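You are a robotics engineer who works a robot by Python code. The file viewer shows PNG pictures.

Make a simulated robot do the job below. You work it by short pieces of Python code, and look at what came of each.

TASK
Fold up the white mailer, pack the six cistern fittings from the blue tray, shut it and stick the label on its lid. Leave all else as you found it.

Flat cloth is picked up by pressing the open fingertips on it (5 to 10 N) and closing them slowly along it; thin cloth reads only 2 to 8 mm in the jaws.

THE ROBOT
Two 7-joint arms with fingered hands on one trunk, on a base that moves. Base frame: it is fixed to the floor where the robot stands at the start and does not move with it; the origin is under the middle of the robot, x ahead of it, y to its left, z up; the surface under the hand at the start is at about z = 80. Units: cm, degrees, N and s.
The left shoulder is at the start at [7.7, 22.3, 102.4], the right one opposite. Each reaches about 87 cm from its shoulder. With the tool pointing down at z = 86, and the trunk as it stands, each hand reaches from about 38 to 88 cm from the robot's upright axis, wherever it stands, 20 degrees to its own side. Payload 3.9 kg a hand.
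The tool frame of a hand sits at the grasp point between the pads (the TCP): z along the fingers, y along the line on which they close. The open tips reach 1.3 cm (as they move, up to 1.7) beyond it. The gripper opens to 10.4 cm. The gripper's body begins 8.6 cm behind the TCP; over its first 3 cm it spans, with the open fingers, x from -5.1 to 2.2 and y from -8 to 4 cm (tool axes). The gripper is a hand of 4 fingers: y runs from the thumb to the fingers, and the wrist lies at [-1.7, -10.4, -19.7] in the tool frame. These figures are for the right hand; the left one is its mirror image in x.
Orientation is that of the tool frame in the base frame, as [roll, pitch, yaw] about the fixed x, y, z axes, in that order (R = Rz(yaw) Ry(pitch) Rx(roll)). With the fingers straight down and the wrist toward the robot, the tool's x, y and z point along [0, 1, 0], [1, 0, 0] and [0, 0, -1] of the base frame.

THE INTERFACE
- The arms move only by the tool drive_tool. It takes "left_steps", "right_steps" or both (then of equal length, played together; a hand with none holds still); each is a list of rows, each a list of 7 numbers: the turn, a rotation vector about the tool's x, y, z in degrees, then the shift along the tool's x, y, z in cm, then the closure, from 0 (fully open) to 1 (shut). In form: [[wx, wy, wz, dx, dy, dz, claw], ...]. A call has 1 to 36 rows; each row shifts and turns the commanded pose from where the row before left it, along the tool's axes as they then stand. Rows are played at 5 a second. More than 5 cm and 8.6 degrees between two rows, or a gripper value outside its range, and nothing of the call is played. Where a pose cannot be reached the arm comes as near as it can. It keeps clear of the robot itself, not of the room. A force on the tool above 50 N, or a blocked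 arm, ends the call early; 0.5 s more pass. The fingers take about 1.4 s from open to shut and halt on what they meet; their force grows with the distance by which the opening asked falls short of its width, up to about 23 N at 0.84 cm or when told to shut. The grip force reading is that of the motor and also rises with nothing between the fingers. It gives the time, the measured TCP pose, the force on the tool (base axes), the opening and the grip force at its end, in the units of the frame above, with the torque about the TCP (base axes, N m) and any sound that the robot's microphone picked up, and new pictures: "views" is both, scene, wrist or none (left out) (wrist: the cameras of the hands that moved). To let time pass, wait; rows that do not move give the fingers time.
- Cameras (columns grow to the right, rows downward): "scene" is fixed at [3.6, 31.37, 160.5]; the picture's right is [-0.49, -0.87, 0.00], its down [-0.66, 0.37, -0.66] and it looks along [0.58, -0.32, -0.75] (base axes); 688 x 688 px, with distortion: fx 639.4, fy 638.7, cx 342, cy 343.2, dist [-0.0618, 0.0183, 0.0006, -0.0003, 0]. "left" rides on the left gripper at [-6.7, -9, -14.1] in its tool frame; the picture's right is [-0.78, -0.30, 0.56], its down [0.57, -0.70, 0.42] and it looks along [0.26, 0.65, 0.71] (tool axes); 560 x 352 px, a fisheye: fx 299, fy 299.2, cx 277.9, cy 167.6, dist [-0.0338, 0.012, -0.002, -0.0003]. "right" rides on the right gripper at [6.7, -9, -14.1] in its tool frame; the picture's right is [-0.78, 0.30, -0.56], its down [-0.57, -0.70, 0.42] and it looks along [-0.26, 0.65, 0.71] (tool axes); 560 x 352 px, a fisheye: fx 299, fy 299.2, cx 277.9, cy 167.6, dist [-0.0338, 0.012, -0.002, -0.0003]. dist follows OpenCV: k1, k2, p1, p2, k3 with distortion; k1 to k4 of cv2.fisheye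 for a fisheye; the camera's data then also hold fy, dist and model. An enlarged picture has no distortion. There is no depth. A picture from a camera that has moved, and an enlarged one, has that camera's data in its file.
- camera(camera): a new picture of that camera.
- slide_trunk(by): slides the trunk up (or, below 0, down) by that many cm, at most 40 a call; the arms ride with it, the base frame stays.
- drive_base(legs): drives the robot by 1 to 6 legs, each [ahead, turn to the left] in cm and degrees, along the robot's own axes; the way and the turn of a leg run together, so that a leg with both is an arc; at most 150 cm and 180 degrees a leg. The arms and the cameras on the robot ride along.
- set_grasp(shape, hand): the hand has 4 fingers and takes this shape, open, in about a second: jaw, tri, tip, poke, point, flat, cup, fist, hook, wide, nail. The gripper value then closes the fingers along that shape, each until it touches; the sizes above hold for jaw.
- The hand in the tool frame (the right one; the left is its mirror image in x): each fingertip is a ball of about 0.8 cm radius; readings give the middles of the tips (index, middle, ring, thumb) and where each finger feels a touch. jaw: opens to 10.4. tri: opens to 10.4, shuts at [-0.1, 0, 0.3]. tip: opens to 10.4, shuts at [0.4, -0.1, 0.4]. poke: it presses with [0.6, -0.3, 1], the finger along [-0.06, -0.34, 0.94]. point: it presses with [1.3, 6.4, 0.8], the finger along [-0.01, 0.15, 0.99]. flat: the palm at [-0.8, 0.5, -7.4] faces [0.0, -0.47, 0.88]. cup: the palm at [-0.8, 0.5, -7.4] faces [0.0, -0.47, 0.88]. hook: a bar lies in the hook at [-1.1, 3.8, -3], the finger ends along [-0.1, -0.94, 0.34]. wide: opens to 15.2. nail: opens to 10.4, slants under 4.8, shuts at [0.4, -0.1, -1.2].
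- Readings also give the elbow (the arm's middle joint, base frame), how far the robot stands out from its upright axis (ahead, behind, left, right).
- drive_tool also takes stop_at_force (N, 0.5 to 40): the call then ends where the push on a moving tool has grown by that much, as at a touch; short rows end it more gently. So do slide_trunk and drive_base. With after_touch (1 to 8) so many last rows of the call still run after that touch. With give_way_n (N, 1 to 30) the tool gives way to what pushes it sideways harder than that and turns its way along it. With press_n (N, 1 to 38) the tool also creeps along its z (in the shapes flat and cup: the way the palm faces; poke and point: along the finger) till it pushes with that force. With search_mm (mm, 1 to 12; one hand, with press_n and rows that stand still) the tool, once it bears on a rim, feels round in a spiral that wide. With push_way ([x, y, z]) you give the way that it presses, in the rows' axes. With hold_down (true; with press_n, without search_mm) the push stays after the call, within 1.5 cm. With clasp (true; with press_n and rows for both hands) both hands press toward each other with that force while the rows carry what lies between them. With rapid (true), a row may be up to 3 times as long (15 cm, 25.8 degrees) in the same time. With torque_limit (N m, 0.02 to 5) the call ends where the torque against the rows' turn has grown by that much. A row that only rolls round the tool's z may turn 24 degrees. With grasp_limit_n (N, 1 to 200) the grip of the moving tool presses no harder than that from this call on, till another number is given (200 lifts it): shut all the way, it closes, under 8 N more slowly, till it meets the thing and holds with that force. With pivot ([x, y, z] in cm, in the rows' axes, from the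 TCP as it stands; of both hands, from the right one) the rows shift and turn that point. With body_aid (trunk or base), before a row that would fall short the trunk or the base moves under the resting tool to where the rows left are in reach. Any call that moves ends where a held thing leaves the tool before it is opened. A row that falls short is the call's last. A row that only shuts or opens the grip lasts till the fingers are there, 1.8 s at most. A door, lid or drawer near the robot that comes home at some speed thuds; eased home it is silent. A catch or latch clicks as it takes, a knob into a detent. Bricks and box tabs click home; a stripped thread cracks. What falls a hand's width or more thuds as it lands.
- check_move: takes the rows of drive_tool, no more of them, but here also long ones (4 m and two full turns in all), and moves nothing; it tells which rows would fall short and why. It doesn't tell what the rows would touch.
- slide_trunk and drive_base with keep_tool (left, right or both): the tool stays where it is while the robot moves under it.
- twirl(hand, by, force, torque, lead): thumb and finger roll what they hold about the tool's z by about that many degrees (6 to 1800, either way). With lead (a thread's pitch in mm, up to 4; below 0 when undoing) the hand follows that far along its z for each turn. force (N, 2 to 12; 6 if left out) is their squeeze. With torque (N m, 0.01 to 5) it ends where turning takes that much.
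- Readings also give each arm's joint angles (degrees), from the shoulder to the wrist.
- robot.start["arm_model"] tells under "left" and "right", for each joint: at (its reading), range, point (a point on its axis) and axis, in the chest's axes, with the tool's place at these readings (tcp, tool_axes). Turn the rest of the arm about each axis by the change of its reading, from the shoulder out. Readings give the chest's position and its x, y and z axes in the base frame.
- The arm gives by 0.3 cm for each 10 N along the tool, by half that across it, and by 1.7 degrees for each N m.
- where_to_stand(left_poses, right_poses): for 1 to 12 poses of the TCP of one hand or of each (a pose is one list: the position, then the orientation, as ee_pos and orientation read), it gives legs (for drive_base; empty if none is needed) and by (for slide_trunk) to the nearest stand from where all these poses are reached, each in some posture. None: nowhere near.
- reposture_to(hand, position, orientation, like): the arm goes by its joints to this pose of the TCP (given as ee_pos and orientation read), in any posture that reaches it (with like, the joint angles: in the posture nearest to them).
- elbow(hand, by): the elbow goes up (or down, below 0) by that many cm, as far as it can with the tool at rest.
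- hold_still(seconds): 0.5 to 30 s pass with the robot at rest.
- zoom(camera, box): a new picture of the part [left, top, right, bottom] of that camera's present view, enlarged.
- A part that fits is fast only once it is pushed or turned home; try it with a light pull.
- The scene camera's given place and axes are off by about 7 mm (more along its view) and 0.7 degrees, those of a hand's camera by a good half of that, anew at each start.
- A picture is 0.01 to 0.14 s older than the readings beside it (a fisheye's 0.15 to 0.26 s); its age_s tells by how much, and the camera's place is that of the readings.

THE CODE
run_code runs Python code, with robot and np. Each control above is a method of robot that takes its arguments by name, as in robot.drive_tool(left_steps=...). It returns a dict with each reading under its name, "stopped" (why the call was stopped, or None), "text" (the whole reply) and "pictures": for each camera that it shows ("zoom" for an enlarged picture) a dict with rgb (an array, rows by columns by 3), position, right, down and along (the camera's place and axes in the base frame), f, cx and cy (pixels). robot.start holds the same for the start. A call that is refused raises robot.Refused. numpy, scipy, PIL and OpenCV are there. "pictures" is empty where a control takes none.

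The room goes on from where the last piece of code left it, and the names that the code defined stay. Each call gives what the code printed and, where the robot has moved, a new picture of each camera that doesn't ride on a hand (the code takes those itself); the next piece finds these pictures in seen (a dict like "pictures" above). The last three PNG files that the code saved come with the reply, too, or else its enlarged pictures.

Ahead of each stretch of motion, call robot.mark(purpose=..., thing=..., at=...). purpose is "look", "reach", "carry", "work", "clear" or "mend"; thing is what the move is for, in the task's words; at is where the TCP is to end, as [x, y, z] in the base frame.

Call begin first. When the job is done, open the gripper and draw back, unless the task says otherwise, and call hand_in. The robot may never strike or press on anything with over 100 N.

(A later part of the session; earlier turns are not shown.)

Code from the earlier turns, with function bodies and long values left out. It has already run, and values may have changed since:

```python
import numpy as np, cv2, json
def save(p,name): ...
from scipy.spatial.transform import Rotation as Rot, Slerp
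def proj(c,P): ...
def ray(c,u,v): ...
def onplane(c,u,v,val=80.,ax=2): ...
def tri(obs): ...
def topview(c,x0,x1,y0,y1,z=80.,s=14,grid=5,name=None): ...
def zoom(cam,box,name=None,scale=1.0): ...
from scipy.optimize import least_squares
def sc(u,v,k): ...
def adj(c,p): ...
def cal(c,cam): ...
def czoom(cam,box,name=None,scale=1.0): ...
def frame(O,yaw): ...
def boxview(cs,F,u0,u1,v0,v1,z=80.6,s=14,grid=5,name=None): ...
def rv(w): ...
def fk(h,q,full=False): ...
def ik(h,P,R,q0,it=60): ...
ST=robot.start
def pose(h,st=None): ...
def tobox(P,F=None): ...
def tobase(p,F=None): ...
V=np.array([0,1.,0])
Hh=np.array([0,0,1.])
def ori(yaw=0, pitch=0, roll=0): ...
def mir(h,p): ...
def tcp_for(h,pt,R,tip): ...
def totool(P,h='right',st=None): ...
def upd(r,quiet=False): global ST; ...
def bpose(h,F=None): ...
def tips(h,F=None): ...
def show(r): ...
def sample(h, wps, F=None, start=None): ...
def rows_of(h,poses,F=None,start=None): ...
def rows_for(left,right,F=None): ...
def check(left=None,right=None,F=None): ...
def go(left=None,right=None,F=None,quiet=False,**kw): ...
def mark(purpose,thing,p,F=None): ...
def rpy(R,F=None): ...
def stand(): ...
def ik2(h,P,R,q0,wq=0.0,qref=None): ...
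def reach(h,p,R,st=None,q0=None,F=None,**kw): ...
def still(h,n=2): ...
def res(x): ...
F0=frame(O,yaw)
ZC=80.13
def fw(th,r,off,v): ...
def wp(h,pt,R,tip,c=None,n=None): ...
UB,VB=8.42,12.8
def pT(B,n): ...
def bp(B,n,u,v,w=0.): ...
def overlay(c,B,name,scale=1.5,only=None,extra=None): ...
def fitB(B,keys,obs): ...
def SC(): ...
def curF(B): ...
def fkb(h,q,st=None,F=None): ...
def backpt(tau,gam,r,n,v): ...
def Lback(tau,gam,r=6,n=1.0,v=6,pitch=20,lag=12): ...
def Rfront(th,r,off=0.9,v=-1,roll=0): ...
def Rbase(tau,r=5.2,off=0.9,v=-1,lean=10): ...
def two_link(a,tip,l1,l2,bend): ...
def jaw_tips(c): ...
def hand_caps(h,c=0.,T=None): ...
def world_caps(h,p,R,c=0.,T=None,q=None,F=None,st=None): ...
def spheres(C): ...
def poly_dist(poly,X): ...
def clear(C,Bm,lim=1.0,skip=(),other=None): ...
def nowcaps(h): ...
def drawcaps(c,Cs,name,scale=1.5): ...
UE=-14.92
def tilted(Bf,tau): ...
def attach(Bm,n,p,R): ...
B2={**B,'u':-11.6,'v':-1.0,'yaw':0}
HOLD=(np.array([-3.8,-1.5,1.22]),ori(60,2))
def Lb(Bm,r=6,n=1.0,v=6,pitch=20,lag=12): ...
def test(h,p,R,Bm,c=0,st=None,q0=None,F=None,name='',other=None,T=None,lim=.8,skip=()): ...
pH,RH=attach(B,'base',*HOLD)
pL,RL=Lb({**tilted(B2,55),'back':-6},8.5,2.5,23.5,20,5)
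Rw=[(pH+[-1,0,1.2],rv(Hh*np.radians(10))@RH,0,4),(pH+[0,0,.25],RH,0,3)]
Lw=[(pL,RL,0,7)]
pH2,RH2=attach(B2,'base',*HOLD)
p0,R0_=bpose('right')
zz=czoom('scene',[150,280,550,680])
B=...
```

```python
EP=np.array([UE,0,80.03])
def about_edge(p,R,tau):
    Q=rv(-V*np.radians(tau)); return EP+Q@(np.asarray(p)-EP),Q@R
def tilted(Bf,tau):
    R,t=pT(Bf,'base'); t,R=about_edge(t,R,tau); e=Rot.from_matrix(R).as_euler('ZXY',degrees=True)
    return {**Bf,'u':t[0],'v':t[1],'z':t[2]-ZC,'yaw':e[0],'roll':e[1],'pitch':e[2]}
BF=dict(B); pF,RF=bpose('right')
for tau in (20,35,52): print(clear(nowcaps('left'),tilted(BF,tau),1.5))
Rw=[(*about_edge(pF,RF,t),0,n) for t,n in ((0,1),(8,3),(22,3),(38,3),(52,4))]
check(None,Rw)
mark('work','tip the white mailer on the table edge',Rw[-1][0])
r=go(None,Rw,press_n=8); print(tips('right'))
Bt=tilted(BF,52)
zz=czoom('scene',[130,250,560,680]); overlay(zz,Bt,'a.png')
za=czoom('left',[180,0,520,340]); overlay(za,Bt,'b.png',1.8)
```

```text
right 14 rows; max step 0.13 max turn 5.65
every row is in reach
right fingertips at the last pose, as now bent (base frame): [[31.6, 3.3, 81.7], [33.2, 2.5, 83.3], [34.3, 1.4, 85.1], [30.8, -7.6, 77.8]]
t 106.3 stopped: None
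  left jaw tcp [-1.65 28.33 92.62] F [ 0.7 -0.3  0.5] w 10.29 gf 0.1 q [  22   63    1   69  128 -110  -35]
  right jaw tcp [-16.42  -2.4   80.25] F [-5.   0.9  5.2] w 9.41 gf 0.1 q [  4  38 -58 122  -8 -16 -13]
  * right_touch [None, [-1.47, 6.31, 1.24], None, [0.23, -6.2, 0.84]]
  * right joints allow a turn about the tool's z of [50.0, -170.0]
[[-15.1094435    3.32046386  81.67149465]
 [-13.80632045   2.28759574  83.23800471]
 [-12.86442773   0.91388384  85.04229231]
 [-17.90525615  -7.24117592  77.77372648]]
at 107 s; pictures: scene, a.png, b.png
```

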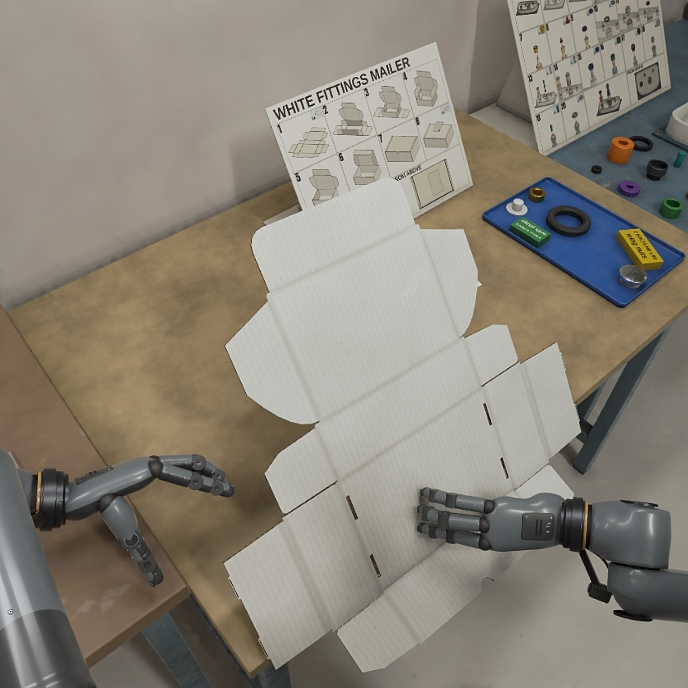

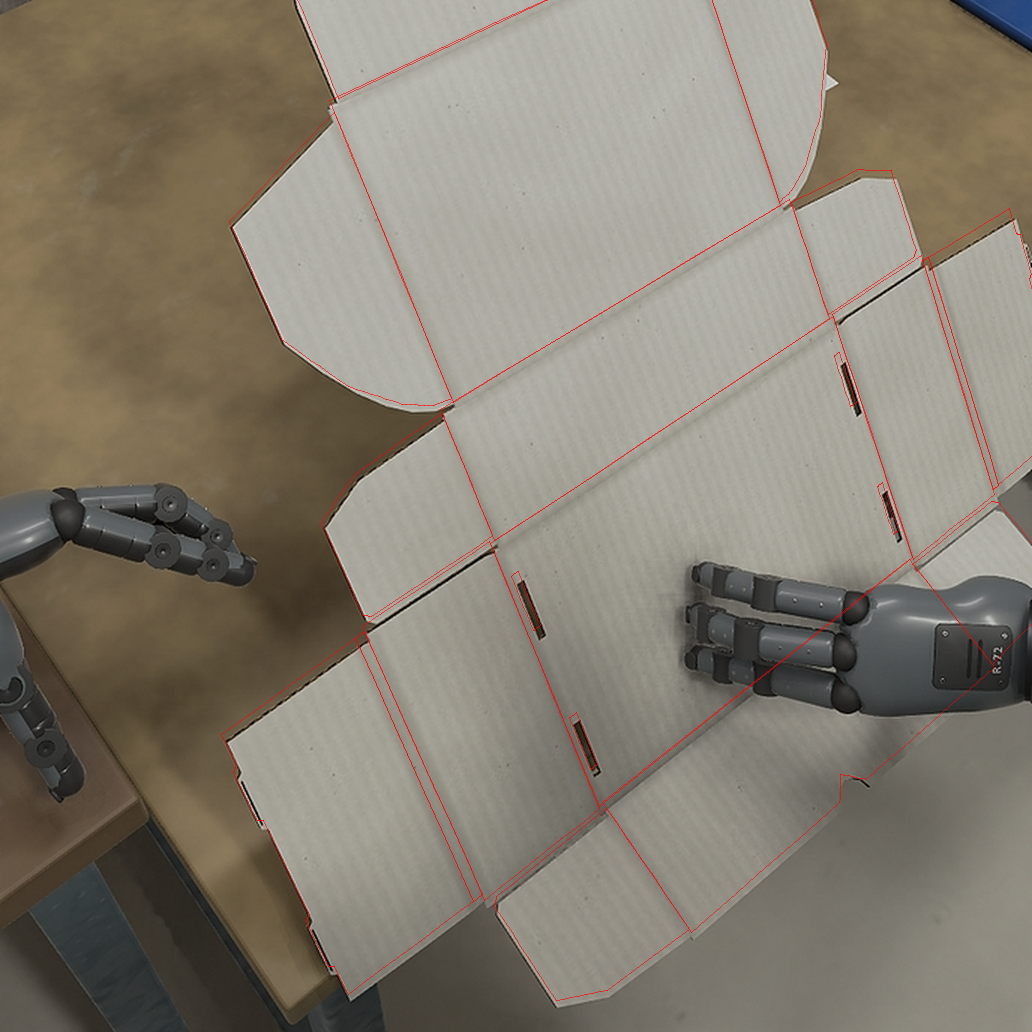

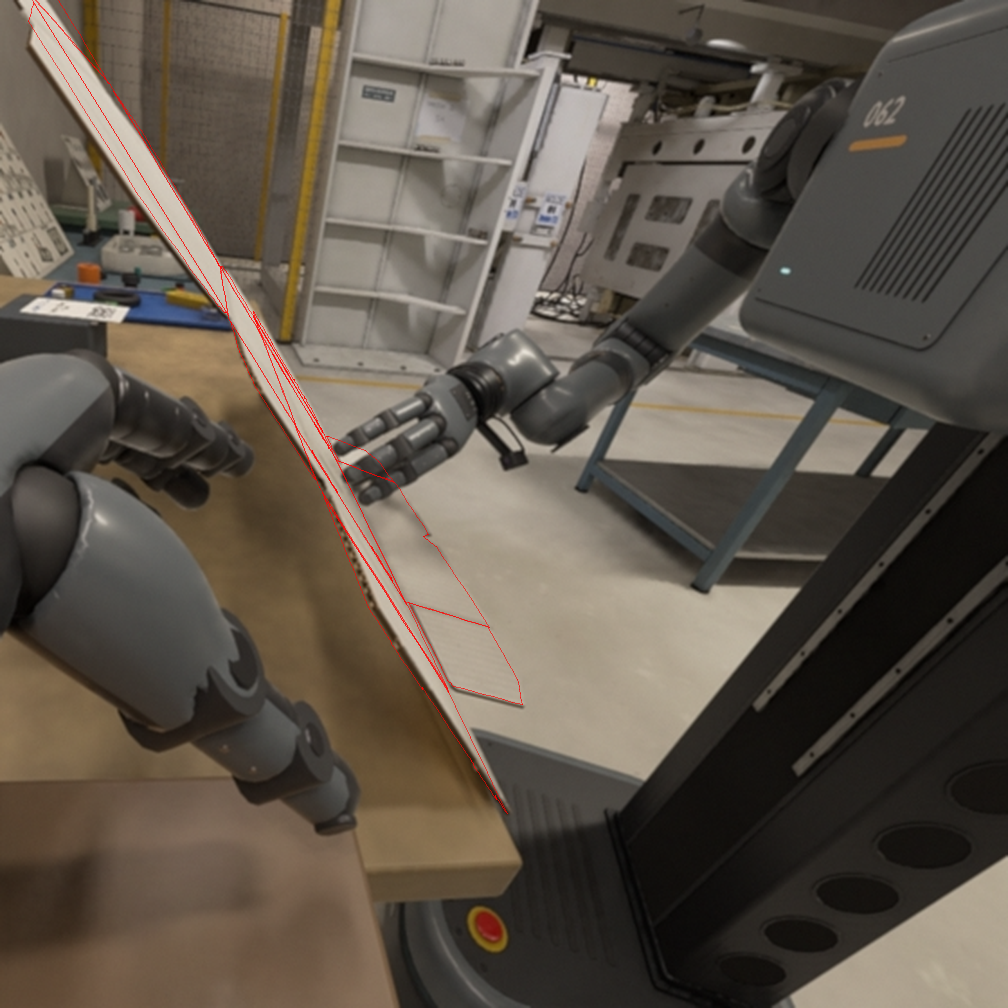

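```python
obs=[(zz,1.5,'inL',7.88,28.93,226,742),(zz,1.5,'inL',-7.88,28.93,351,999),(zz,1.5,'inR',7.88,-28.93,1016,219),(zz,1.5,'ebR',14.4,-20.45,897,181),(zz,1.5,'dustL',29.6,18.6,231,228),(zz,1.5,'base',6.22,11.95,523,579),(zz,1.5,'base',-6.22,11.95,600,772)]
def f(x):
    b={**tilted({**BF,'u':x[0],'v':x[1],'yaw':x[2]},x[3]),'back':x[4]}
    return np.concatenate([proj(c,tobase(bp(b,n,u,v,0.05),F0))[0]-sc(px,py,k) for c,k,n,u,v,px,py in obs])
s_=least_squares(f,[BF['u'],BF['v'],BF['yaw'],52,0]); print(s_.x.round(2),np.abs(s_.fun).max())
BF.update(u=s_.x[0],v=s_.x[1],yaw=s_.x[2]); T0=s_.x[3]
def BM(t,b): return {**tilted(BF,t),'back':b}
Lin=[(*Lb(BM(T0,-2),7.5,2.8,16,20,8),0,3),(*Lb(BM(T0,-2),5.9,2.0,8,20,14),0,4),(*Lb(BM(T0,0),5.8,1.0,6.5,20,16),0,3)]
for P,R,c in sample('left',Lin): print(clear(world_caps('left',P,R),BM(T0,-2),0.8))
check(Lin,None)
```

```text
[-10.49  -1.03  -3.25  53.03  -3.66] 1.3854696163701874







idxT/back:0.7
idxT/back:0.2 thT/ebL:0.4 idx2/back:0.4 idx2/lid:0.5 idxT/lid:0.6 th2/ebL:0.7
idxT/back:-0.1 thT/ebL:0.1 idx2/back:0.1 idx2/lid:0.2 idxT/lid:0.4 th2/ebL:0.5 idx1/lid:0.6
left 10 rows; max step 3.39 max turn 2.02
every row is in reach
left fingertips at the last pose, as now bent (base frame): [[43.5, 7.0, 94.5], [44.8, 7.2, 92.6], [46.5, 7.7, 91.0], [39.4, 17.9, 91.8]]
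at 110 s; pictures: scene
```

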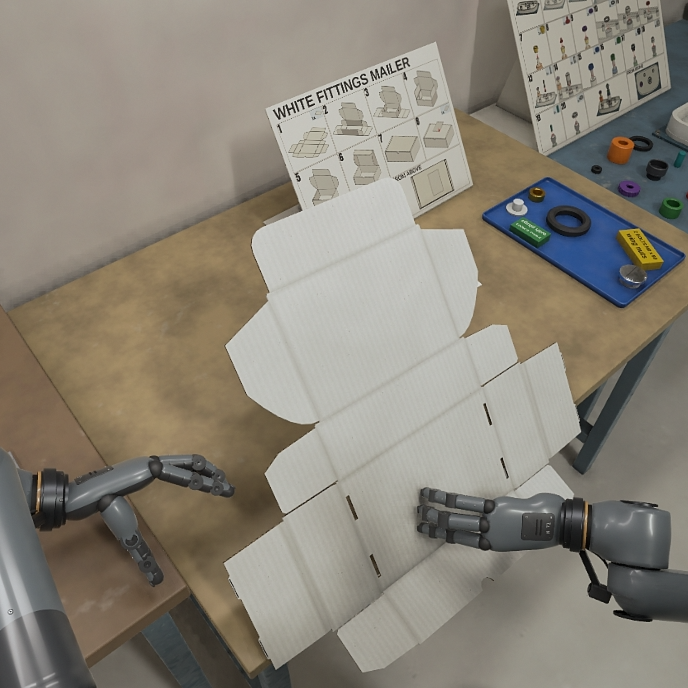

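```python
Lin=[(*Lb(BM(T0,-3),7.5,2.8,16,18,8),0,3),(*Lb(BM(T0,-3),5.9,2.0,8,15,11),0,4),(*Lb(BM(T0,-1),5.8,1.0,6.5,14,12),0,3)]
mark('reach','white mailer back wall',Lin[-1][0])
r=go(Lin,None,quiet=True)
p1,R1=bpose('right')
seq=((46,11,3),(34,31,3),(20,55,3),(8,76,3),(0,91,4))
Lw=[(*Lb(BM(t*T0/52,b),5.8,0.9,6.5,14,12),0,n) for t,b,n in seq]
Rw=[(*about_edge(p1,R1,t-52),0,n) for t,b,n in seq]
mark('work','fold the white mailer back wall',Lw[-1][0])
r=go(Lw,Rw); print(tips('right')); print(tips('left'))
Bt=BM(0,90)
zz=czoom('scene',[130,220,590,680]); overlay(zz,Bt,'a.png')
za=czoom('left',[180,0,520,340]); overlay(za,Bt,'b.png',1.8)
```

```text
t 116.6 stopped: None
  left jaw tcp [ 0.69 10.85 84.58] F [ 4.3  0.  -0.5] w 10.32 gf 0.0 q [ 22  53 -11  95 102 -78 -47]
  right jaw tcp [-15.44  -2.43  81.64] F [-4.8 -0.1  8.9] w 10.41 gf 0.0 q [ 46  42 -62 119  64 -56  -5]
  * left_touch [[-1.91, 5.25, -1.23], None, None, None]
  * right_touch [None, [-1.66, 6.45, 1.15], None, None]
  * left joints allow a turn about the tool's z of [130.0, -200.0]
  * right joints allow a turn about the tool's z of [110.0, -180.0]
[[-13.58448057   3.31561413  81.63619595]
 [-11.43971446   2.43613027  81.66041259]
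 [ -9.52210733   0.95345698  81.96986826]
 [-18.36522412  -7.64680725  81.23581061]]
[[-0.55333356  5.2656484  85.96120161]
 [ 1.6381157   4.86036737 85.53623404]
 [ 4.15048884  4.79394421 85.47566074]
 [ 0.5619629  16.63891481 83.02579278]]
at 117 s; pictures: scene, a.png, b.png
```

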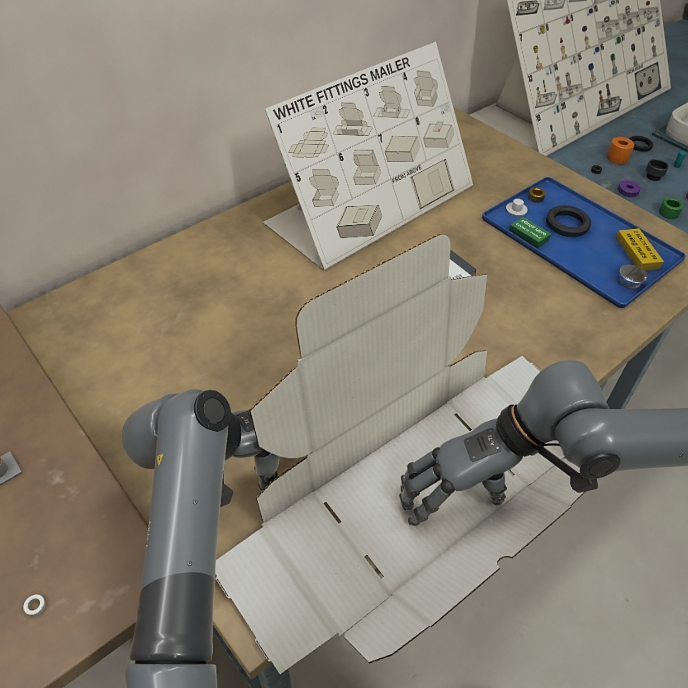

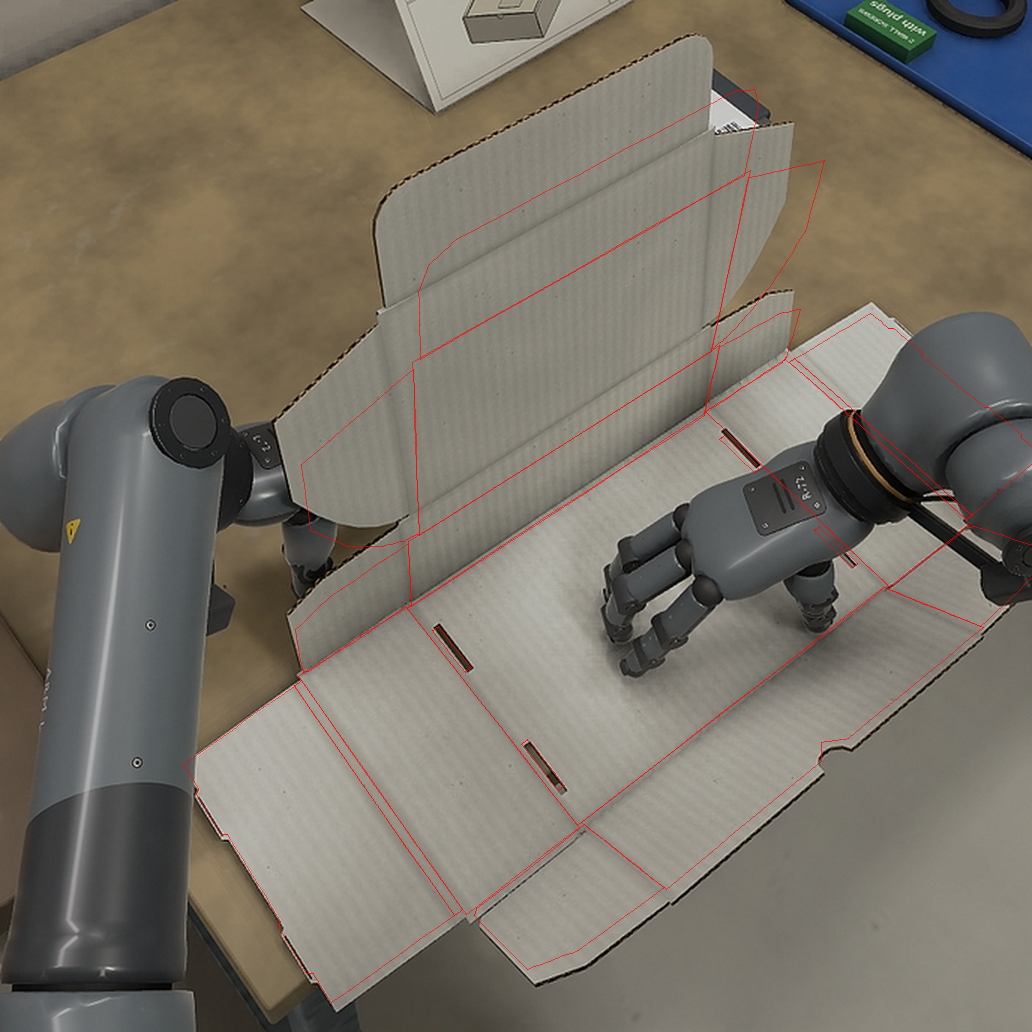

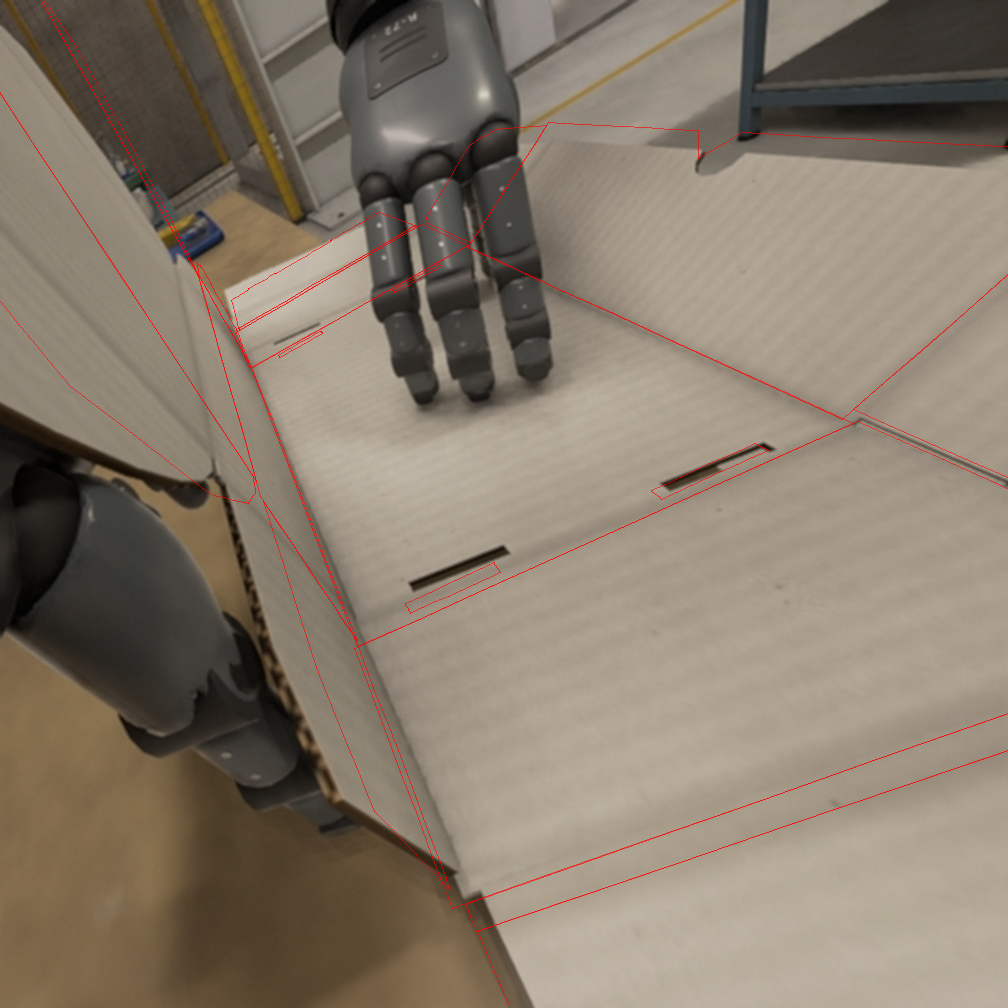

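```python
p1,R1=bpose('right')
r=go(None,[(*about_edge(p1,R1,-5),0,3),(None,None,0,3)],press_n=18,hold_down=True); print(tips('right'))
zz=czoom('scene',[130,220,590,680]); overlay(zz,Bt,'a.png')
za=czoom('left',[180,0,520,340]); overlay(za,Bt,'b.png',1.8)
```

```text
t 118.3 stopped: None
  left jaw tcp [ 0.53 10.84 84.57] F [ 4.5  1.  -2.3] w 10.02 gf 0.0 q [ 22  53 -11  95 102 -78 -47]
  right jaw tcp [-15.32  -2.2   81.31] F [-4.8 -1.4 18.7] w 9.63 gf 0.0 q [ 48  40 -61 116  70 -58  -6]
  * left_mean force [3.49, 1.29, -2.49]
  * left_touch [[-1.78, 5.82, 0.31], None, None, None]
  * right_mean force [-4.78, -1.66, 17.68]
  * right_still pressing with 18
  * right_touch [None, [-1.62, 6.32, 1.2], None, [-0.07, -5.95, 0.85]]
  * right joints allow a turn about the tool's z of [160.0, -180.0]
[[-13.45699741   3.54542424  81.25055702]
 [-11.41589577   2.48133707  81.03210199]
 [ -9.38456002   1.17705924  81.2405112 ]
 [-18.27073298  -7.40805347  81.05111772]]
at 119 s; pictures: scene, a.png, b.png
```

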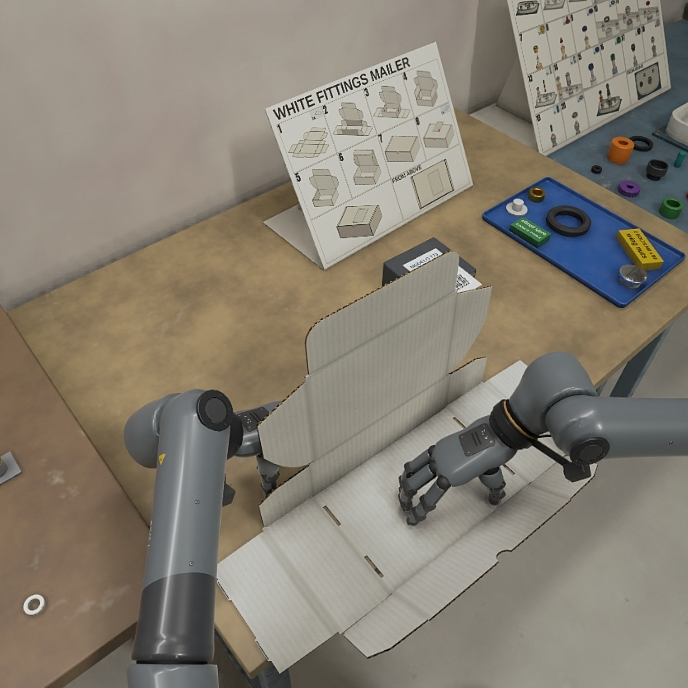

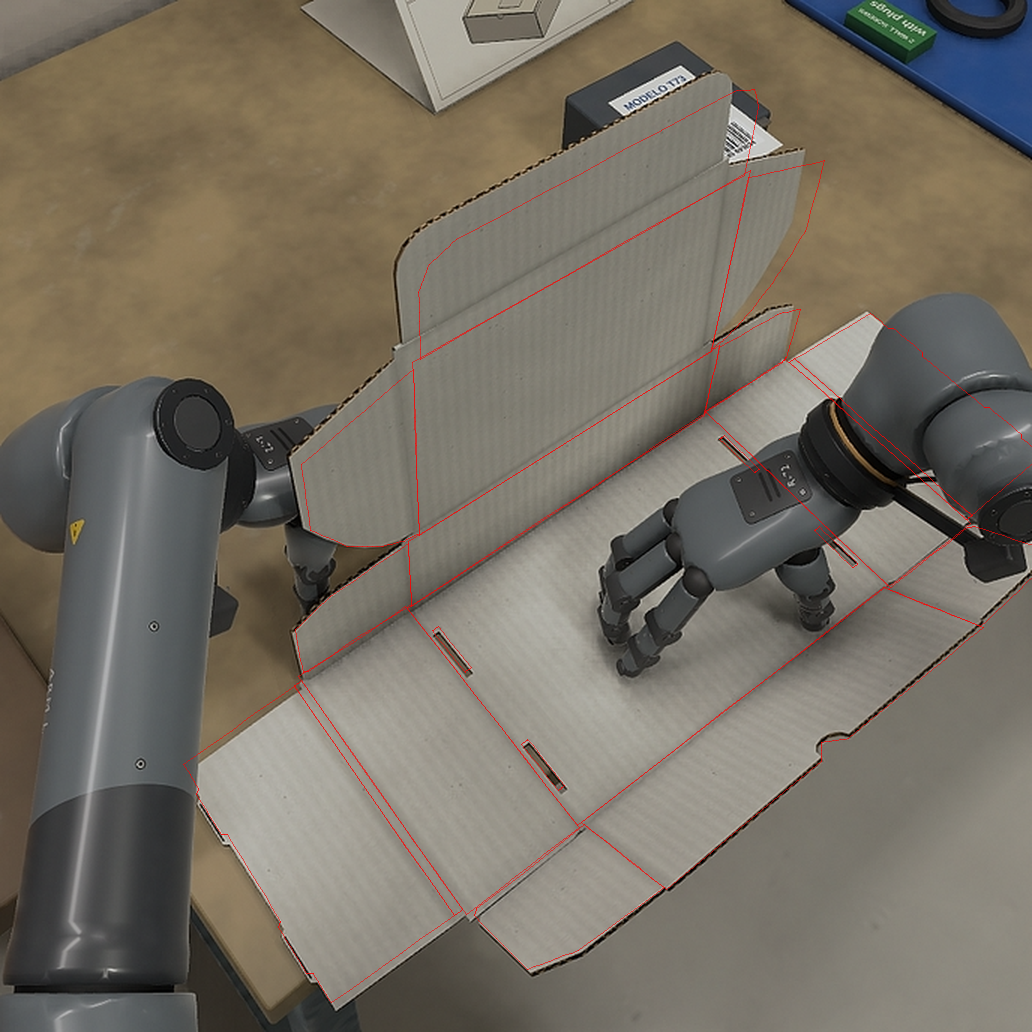

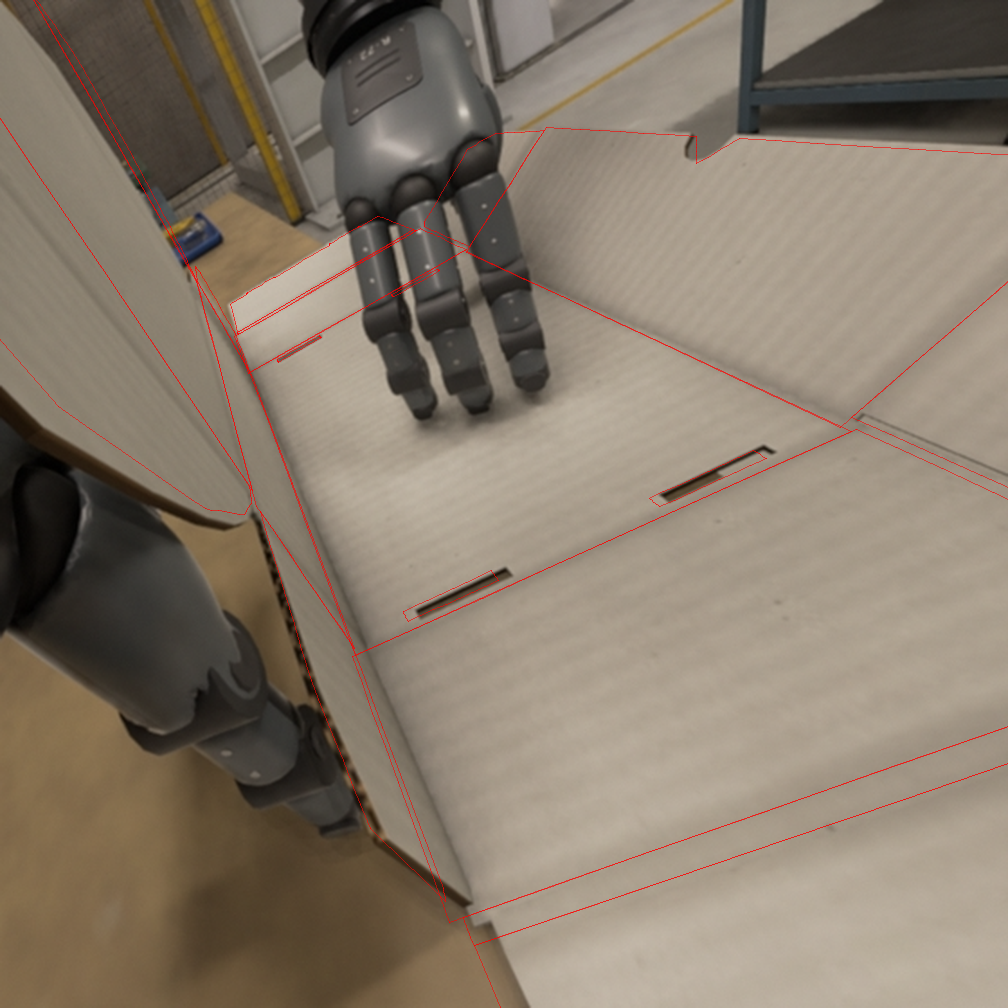

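```python
BF['u']=-10.7
def BM(t,b): return {**tilted(BF,t),'back':b}
for b in (105,110,114,118): print(b,clear(nowcaps('right'),BM(0,b),1.0,('base','table')))
L1=[(*Lb(BM(0,100),5.7,0.85,6.5,14,15),0,2),(*Lb(BM(0,113),5.6,0.8,6.5,12,20),0,3)]
p1,R1=bpose('right')
L2=[(*Lb(BM(0,116),5.4,0.8,6.5,12,21),0,2),(*Lb(BM(0,122),5.2,0.75,6.5,11,23),0,6),(*Lb(BM(0,136),4.9,0.7,6.5,9,28),0,4),(*Lb(BM(0,148),4.7,0.6,6.5,7,33),0,4),(None,None,0,3)]
R2=[(p1+[-0.5,-2.5,2.5],ori(60,2),0,2),([-15,-31,88],ori(70,5),0,8)]
pl=sample('left',L2,start=L1[-1][:2]); pr=sample('right',R2)
bs=np.interp(np.arange(1,20),[0,2,8,12,16,19],[113,116,122,136,148,148])
for i in range(0,17,2):
    print(round(bs[i]),'L',clear(world_caps('left',*pl[i][:2]),BM(0,bs[i]),0.3),'| R',clear(world_caps('right',*pr[min(i,len(pr)-1)][:2]),BM(0,bs[i]),1.0))
for w in (L1[-1],L2[-2]): test('left',w[0],w[1],BM(0,113 if w is L1[-1] else 148))
```

```text
105 thT/front:0.6
110 thT/front:0.6
114 thT/front:0.6
118 wrist/lid:0.4 flange/lid:0.4 wrist/tuck:0.4 flange/tuck:0.5 wrist/dustR:0.5 flange/dustR:0.5 thT/front:0.6
114 L idxT/back:-0.1 thT/ebL:0.2 | R 
117 L idxT/back:-0.1 thT/ebL:0.1 | R palm/lid:0.7 ring1/lid:1.0
119 L idxT/back:-0.1 thT/ebL:0.1 | R palm/dustR:-1.1 ring1/dustR:-0.7 ring1/lid:-0.2 ring2/lid:0.3 ring2/dustR:0.4 palm/lid:0.7
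121 L idxT/back:-0.1 thT/ebL:0.1 | R ring1/dustR:-0.2 ring2/dustR:-0.1 mid1/dustR:0.2 ringT/dustR:0.6 mid2/dustR:0.7
126 L idxT/back:-0.1 thT/ebL:0.1 | R 
132 L idxT/back:-0.2 thT/ebL:0.0 | R 
139 L idxT/back:-0.3 thT/ebL:-0.0 | R 
145 L idxT/back:-0.5 thT/ebL:-0.1 | R 
148 L idxT/back:-0.3 thT/ebL:-0.0 | R 
l  [-1.8 10.9 84.7] [ 11  59  -9 112  95 -67 -48]  | idxT/back:-0.1 thT/ebL:0.2 idx2/back:0.4 idx2/lid:0.4 idxT/lid:0.6
l  [-4.  11.1 83.2] [ -5  51  -5 130  66 -59 -51]  | idxT/back:-0.3 thT/ebL:-0.0 idx2/back:0.6
at 119 s; pictures: none, as the robot has not moved
```

```python
mark('work','fold the white mailer back wall',L2[-2][0])
r=go(L1,None); 
p1,R1=bpose('right')
L2=[(*Lb(BM(0,116),5.4,0.8,6.5,12,21),0,2),(*Lb(BM(0,120),5.2,0.75,6.5,11,22),0,6),(*Lb(BM(0,135),4.9,0.7,6.5,9,26),0,4),(*Lb(BM(0,148),4.7,0.6,6.5,7,30),0,4),(None,None,0,3)]
R2=[(p1+[-1.5,-2.5,3.0],ori(60,3),0,2),([-18,-15,87],ori(63,8),0,4),([-17,-31,90],ori(70,8),0,5)]
r=go(L2,R2); print(tips('left'))
Bt=BM(0,146)
zz=czoom('scene',[170,260,590,680]); overlay(zz,Bt,'a.png')
za=czoom('left',[180,0,520,340]); overlay(za,Bt,'b.png',1.8)
```

```text
t 120.8 stopped: None
  left jaw tcp [-1.81 10.71 84.98] F [ 3.7 -1.3  1.8] w 10.08 gf 0.1 q [ 11  56  -8 112  94 -68 -48]
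  right jaw tcp [-15.31  -2.19  81.32] F [-2.2  1.  16.4] w 9.3 gf 0.1 q [ 48  40 -61 115  70 -58  -6]
  * left_touch [[-1.72, 5.31, 0.94], None, None, None]
  * right_still pressing with 18
  * right_touch [None, [-1.63, 6.32, 1.17], None, [-0.4, -6.05, 0.87]]
  * left joints allow a turn about the tool's z of [150.0, -140.0]
t 125.4 stopped: None
  left jaw tcp [-4.07 11.25 83.04] F [0.2 0.1 0.3] w 10.23 gf 0.0 q [ -7  58  -8 131  66 -51 -50]
  right jaw tcp [-17.06 -31.1   89.9 ] F [0.2 0.2 0.1] w 9.69 gf 0.1 q [ 42  68 -34 101 115 -76 -57]
  * left_mean force [0.15, 0.04, -0.16]
  * right_mean force [0.02, 0.11, 0.22]
  * left joints allow a turn about the tool's z of [230.0, -80.0]
  * right joints allow a turn about the tool's z of [200.0, -130.0]
  * heard thud
[[-5.63300012  5.88518441 82.70816512]
 [-3.75653881  5.17342505 83.86089733]
 [-1.76241445  5.03331578 85.38534392]
 [-3.21217535 17.25940187 82.31346953]]
at 126 s; pictures: scene, a.png, b.png
```

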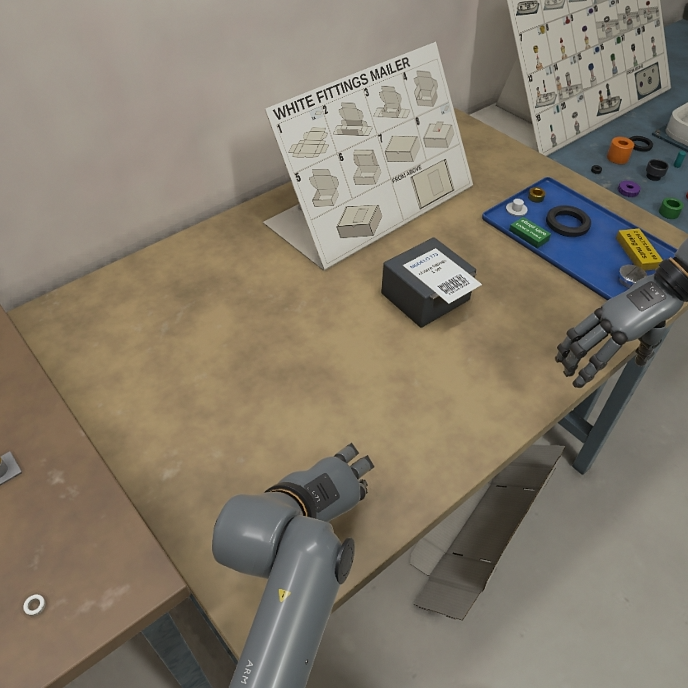

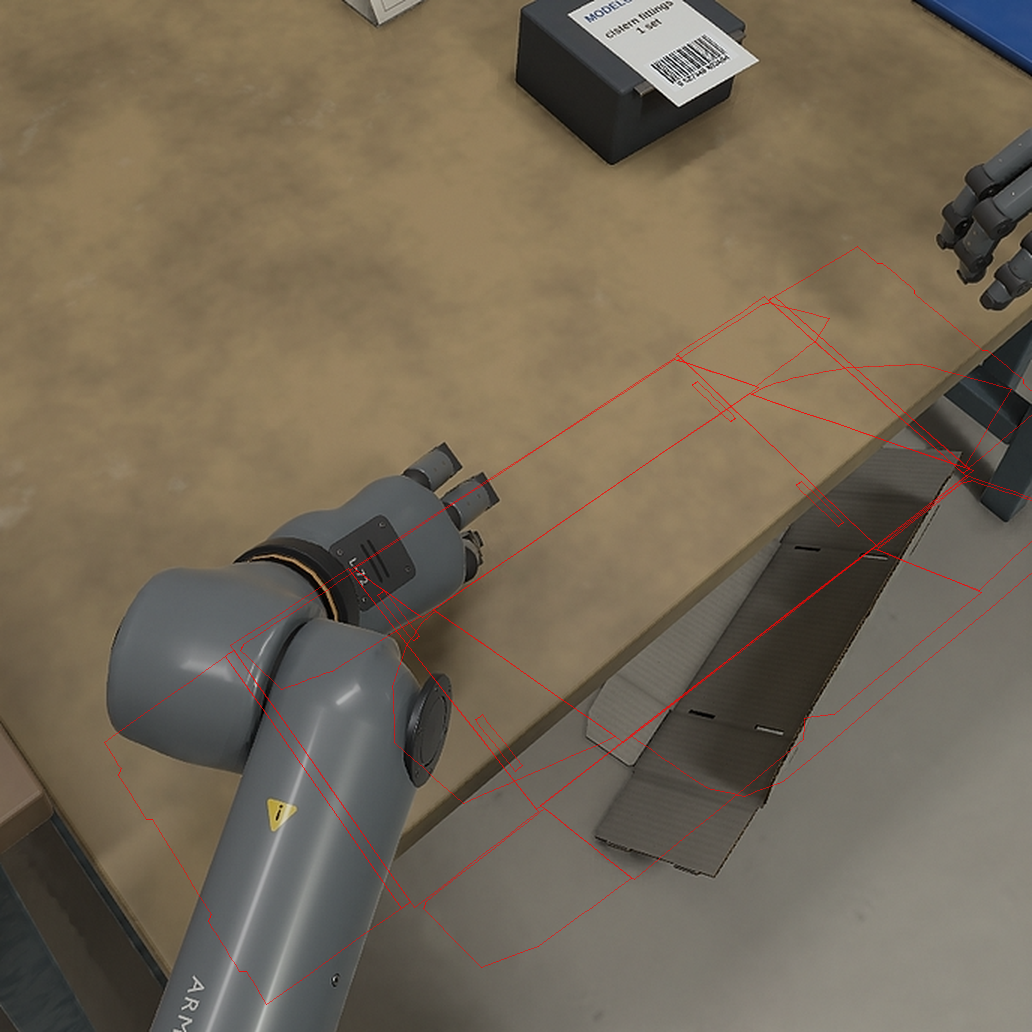

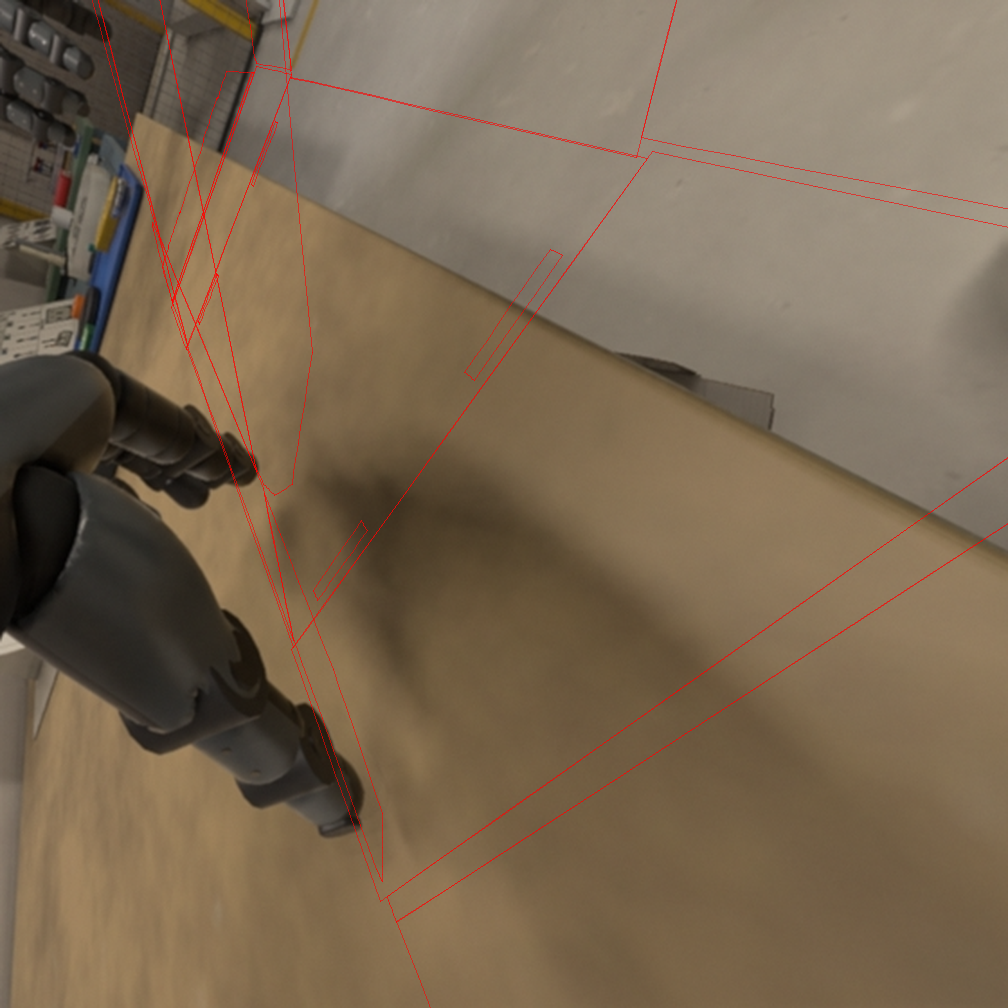

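```python
zf=czoom('scene',[395,435,585,625],'a.png',1.5)
zr=czoom('right',[0,0,300,352],'b.png',1.8)
print(r['text'])
```

```text
time_s: 125.4
left_ee_pos: [40.93, 13.23, 83.04]
left_orientation: [173.2, -27.9, 6.3]
left_force: [0.2, 0.1, 0.3]
left_mean force: [0.15, 0.04, -0.16]
left_torque: [-0.03, 0.02, 0.01]
left_grip_width: 10.23
left_finger_force: 0.0
left_shape: jaw
left_fingertips: [[-1.18, 5.46, 0.4], [1.06, 6.04, 0.35], [3.54, 6.08, -0.06], [0.02, -6.11, 0.11]]
left_joint angles: [-6.8, 57.7, -7.8, 131.1, 66.2, -50.7, -50.3]
left_elbow: [3.28, 44.45, 96.68]
right_ee_pos: [35.93, -30.79, 89.9]
right_orientation: [174.4, -1.1, 169.7]
right_force: [0.2, 0.2, 0.1]
right_mean force: [0.02, 0.11, 0.22]
right_torque: [0.02, 0.01, 0.0]
right_grip_width: 9.69
right_finger_force: 0.1
right_shape: jaw
right_fingertips: [[1.21, 5.91, 0.33], [-1.1, 5.99, 0.39], [-3.43, 5.94, 0.03], [0.03, -5.97, 0.1]]
right_joint angles: [42.4, 67.8, -34.2, 100.7, 114.7, -75.8, -57.3]
right_elbow: [0.93, -49.84, 107.36]
left joints allow a turn about the tool's z of: [230.0, -80.0]
right joints allow a turn about the tool's z of: [200.0, -130.0]
trunk travel left (down, up): [-58.0, 36.0]
robot x, y, heading: [-12.72, 0.08, -11.5]
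stands out: [60.9, 24.1, 54.7, 53.8]
chest position: [-12.73, 0.23, 112.62]
chest axes: [[0.9804, -0.1969, -0.0001], [0.1969, 0.9804, 0.0], [0.0001, 0.0, 1.0]]
heard: thud
at 129 s; pictures: a.png, b.png
```

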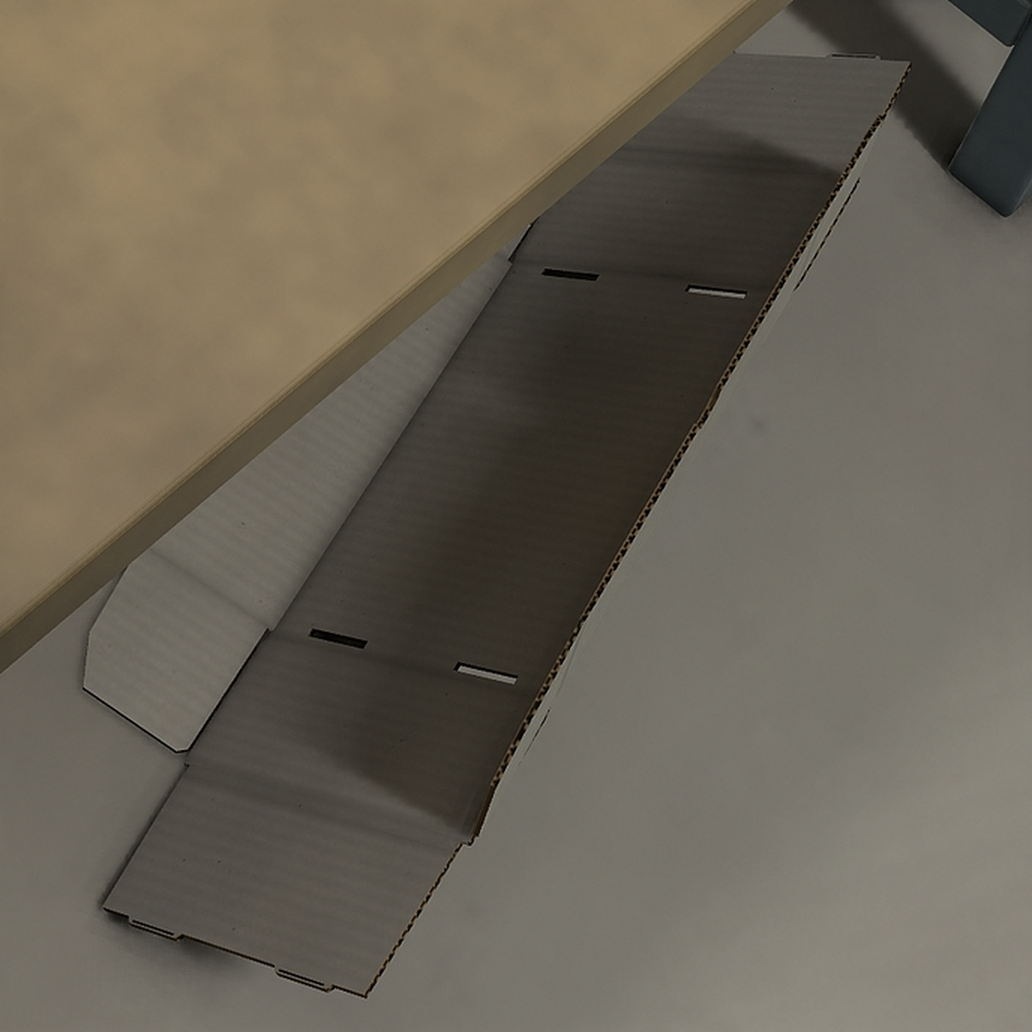

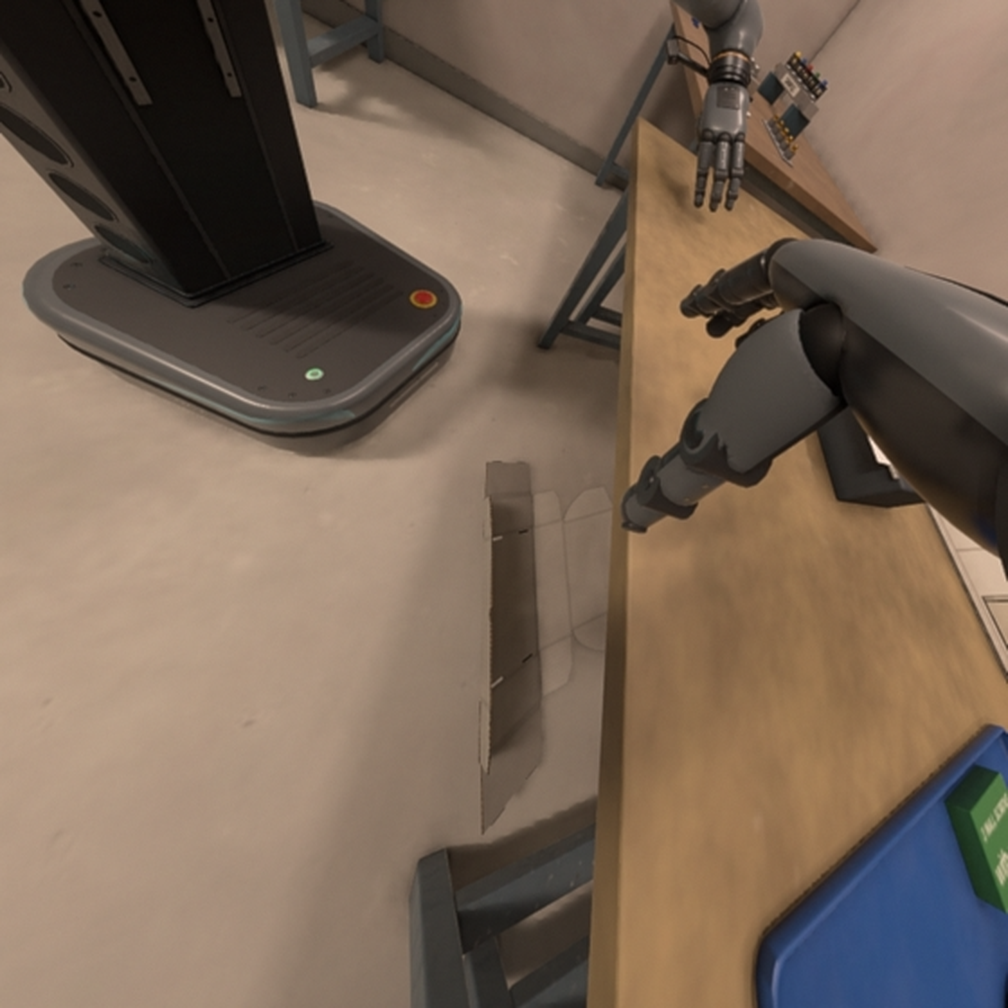

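```python
Bg={**B,'u':-15,'v':-25,'yaw':-20,'z':-73,'pitch':55,'roll':0,'back':55,'front':35}
obs=[(zf,1.5,'base',6.22,11.95,314,629),(zf,1.5,'base',-6.22,11.95,518,675),(zf,1.5,'base',-2.8,11.95,458,663),(zf,1.5,'base',6.22,-11.95,541,275),(zf,1.5,'base',-6.22,-11.95,745,299),
(zf,1.5,'inL',7.88,28.93,104,908),(zf,1.5,'inL',-7.88,28.93,366,995),(zf,1.5,'inR',-7.88,-28.93,910,62),(zf,1.5,'ebL',14.4,20.45,84,688),(zf,1.5,'efL',-14.5,20.45,476,838),
(zr,1.8,'inL',7.88,28.93,528,462),(zr,1.8,'inL',-7.88,28.93,486,461),(zr,1.8,'inR',-7.88,-28.93,482,832)]
Bg=fitB(Bg,['u','v','yaw','z','pitch','roll','back','front'],obs)
for n,u,v in (('base',UB,12),('base',UB,-12),('base',-UB,0),('front',-16.28,12.5),('front',-16.28,-12.5),('lid',32.7,0),('tuck',40,0),('inL',0,29),('inR',0,-29)): print(n,u,v,np.round(bp(Bg,n,u,v),1))
overlay(zf,Bg,'a.png'); zr2=czoom('right',[110,170,280,340]); overlay(zr2,Bg,'b.png',1.8)
print(tobox([ST['robot x, y, heading'][0],ST['robot x, y, heading'][1],0],F0))
s1=SC(); print('leg R',tobox(onplane(s1,581,474,0),F0))
```

```text
{'u': -4.68, 'v': -44.85, 'yaw': 13.55, 'z': -76.67, 'pitch': 39.44, 'roll': -3.68, 'back': 37.98, 'front': 44.1} res [ 0.9  7.4  4.5  4.4  3.   0.2  9.1  2.1  2.1 14.7  5.2  4.3  4.3]
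base 8.42 12 [ -1.1 -32.   -2.6]
base 8.42 -12 [  4.5 -55.3  -1.1]
base -8.42 0 [-11.1 -46.    8.8]
front -16.28 12.5 [-15.  -33.6  15.8]
front -16.28 -12.5 [ -9.1 -57.9  17.4]
lid 32.7 0 [ 25.3 -38.   -2.5]
tuck 40 0 [ 32.4 -36.3  -2.7]
inL 0 29 [-11.5 -16.7   1.6]
inR 0 -29 [  2.1 -73.    5.3]
[-59.22127278   8.16905843   0.        ]
leg R [-10.46352804 -77.23725106   0.        ]
at 132 s; pictures: a.png, b.png
```

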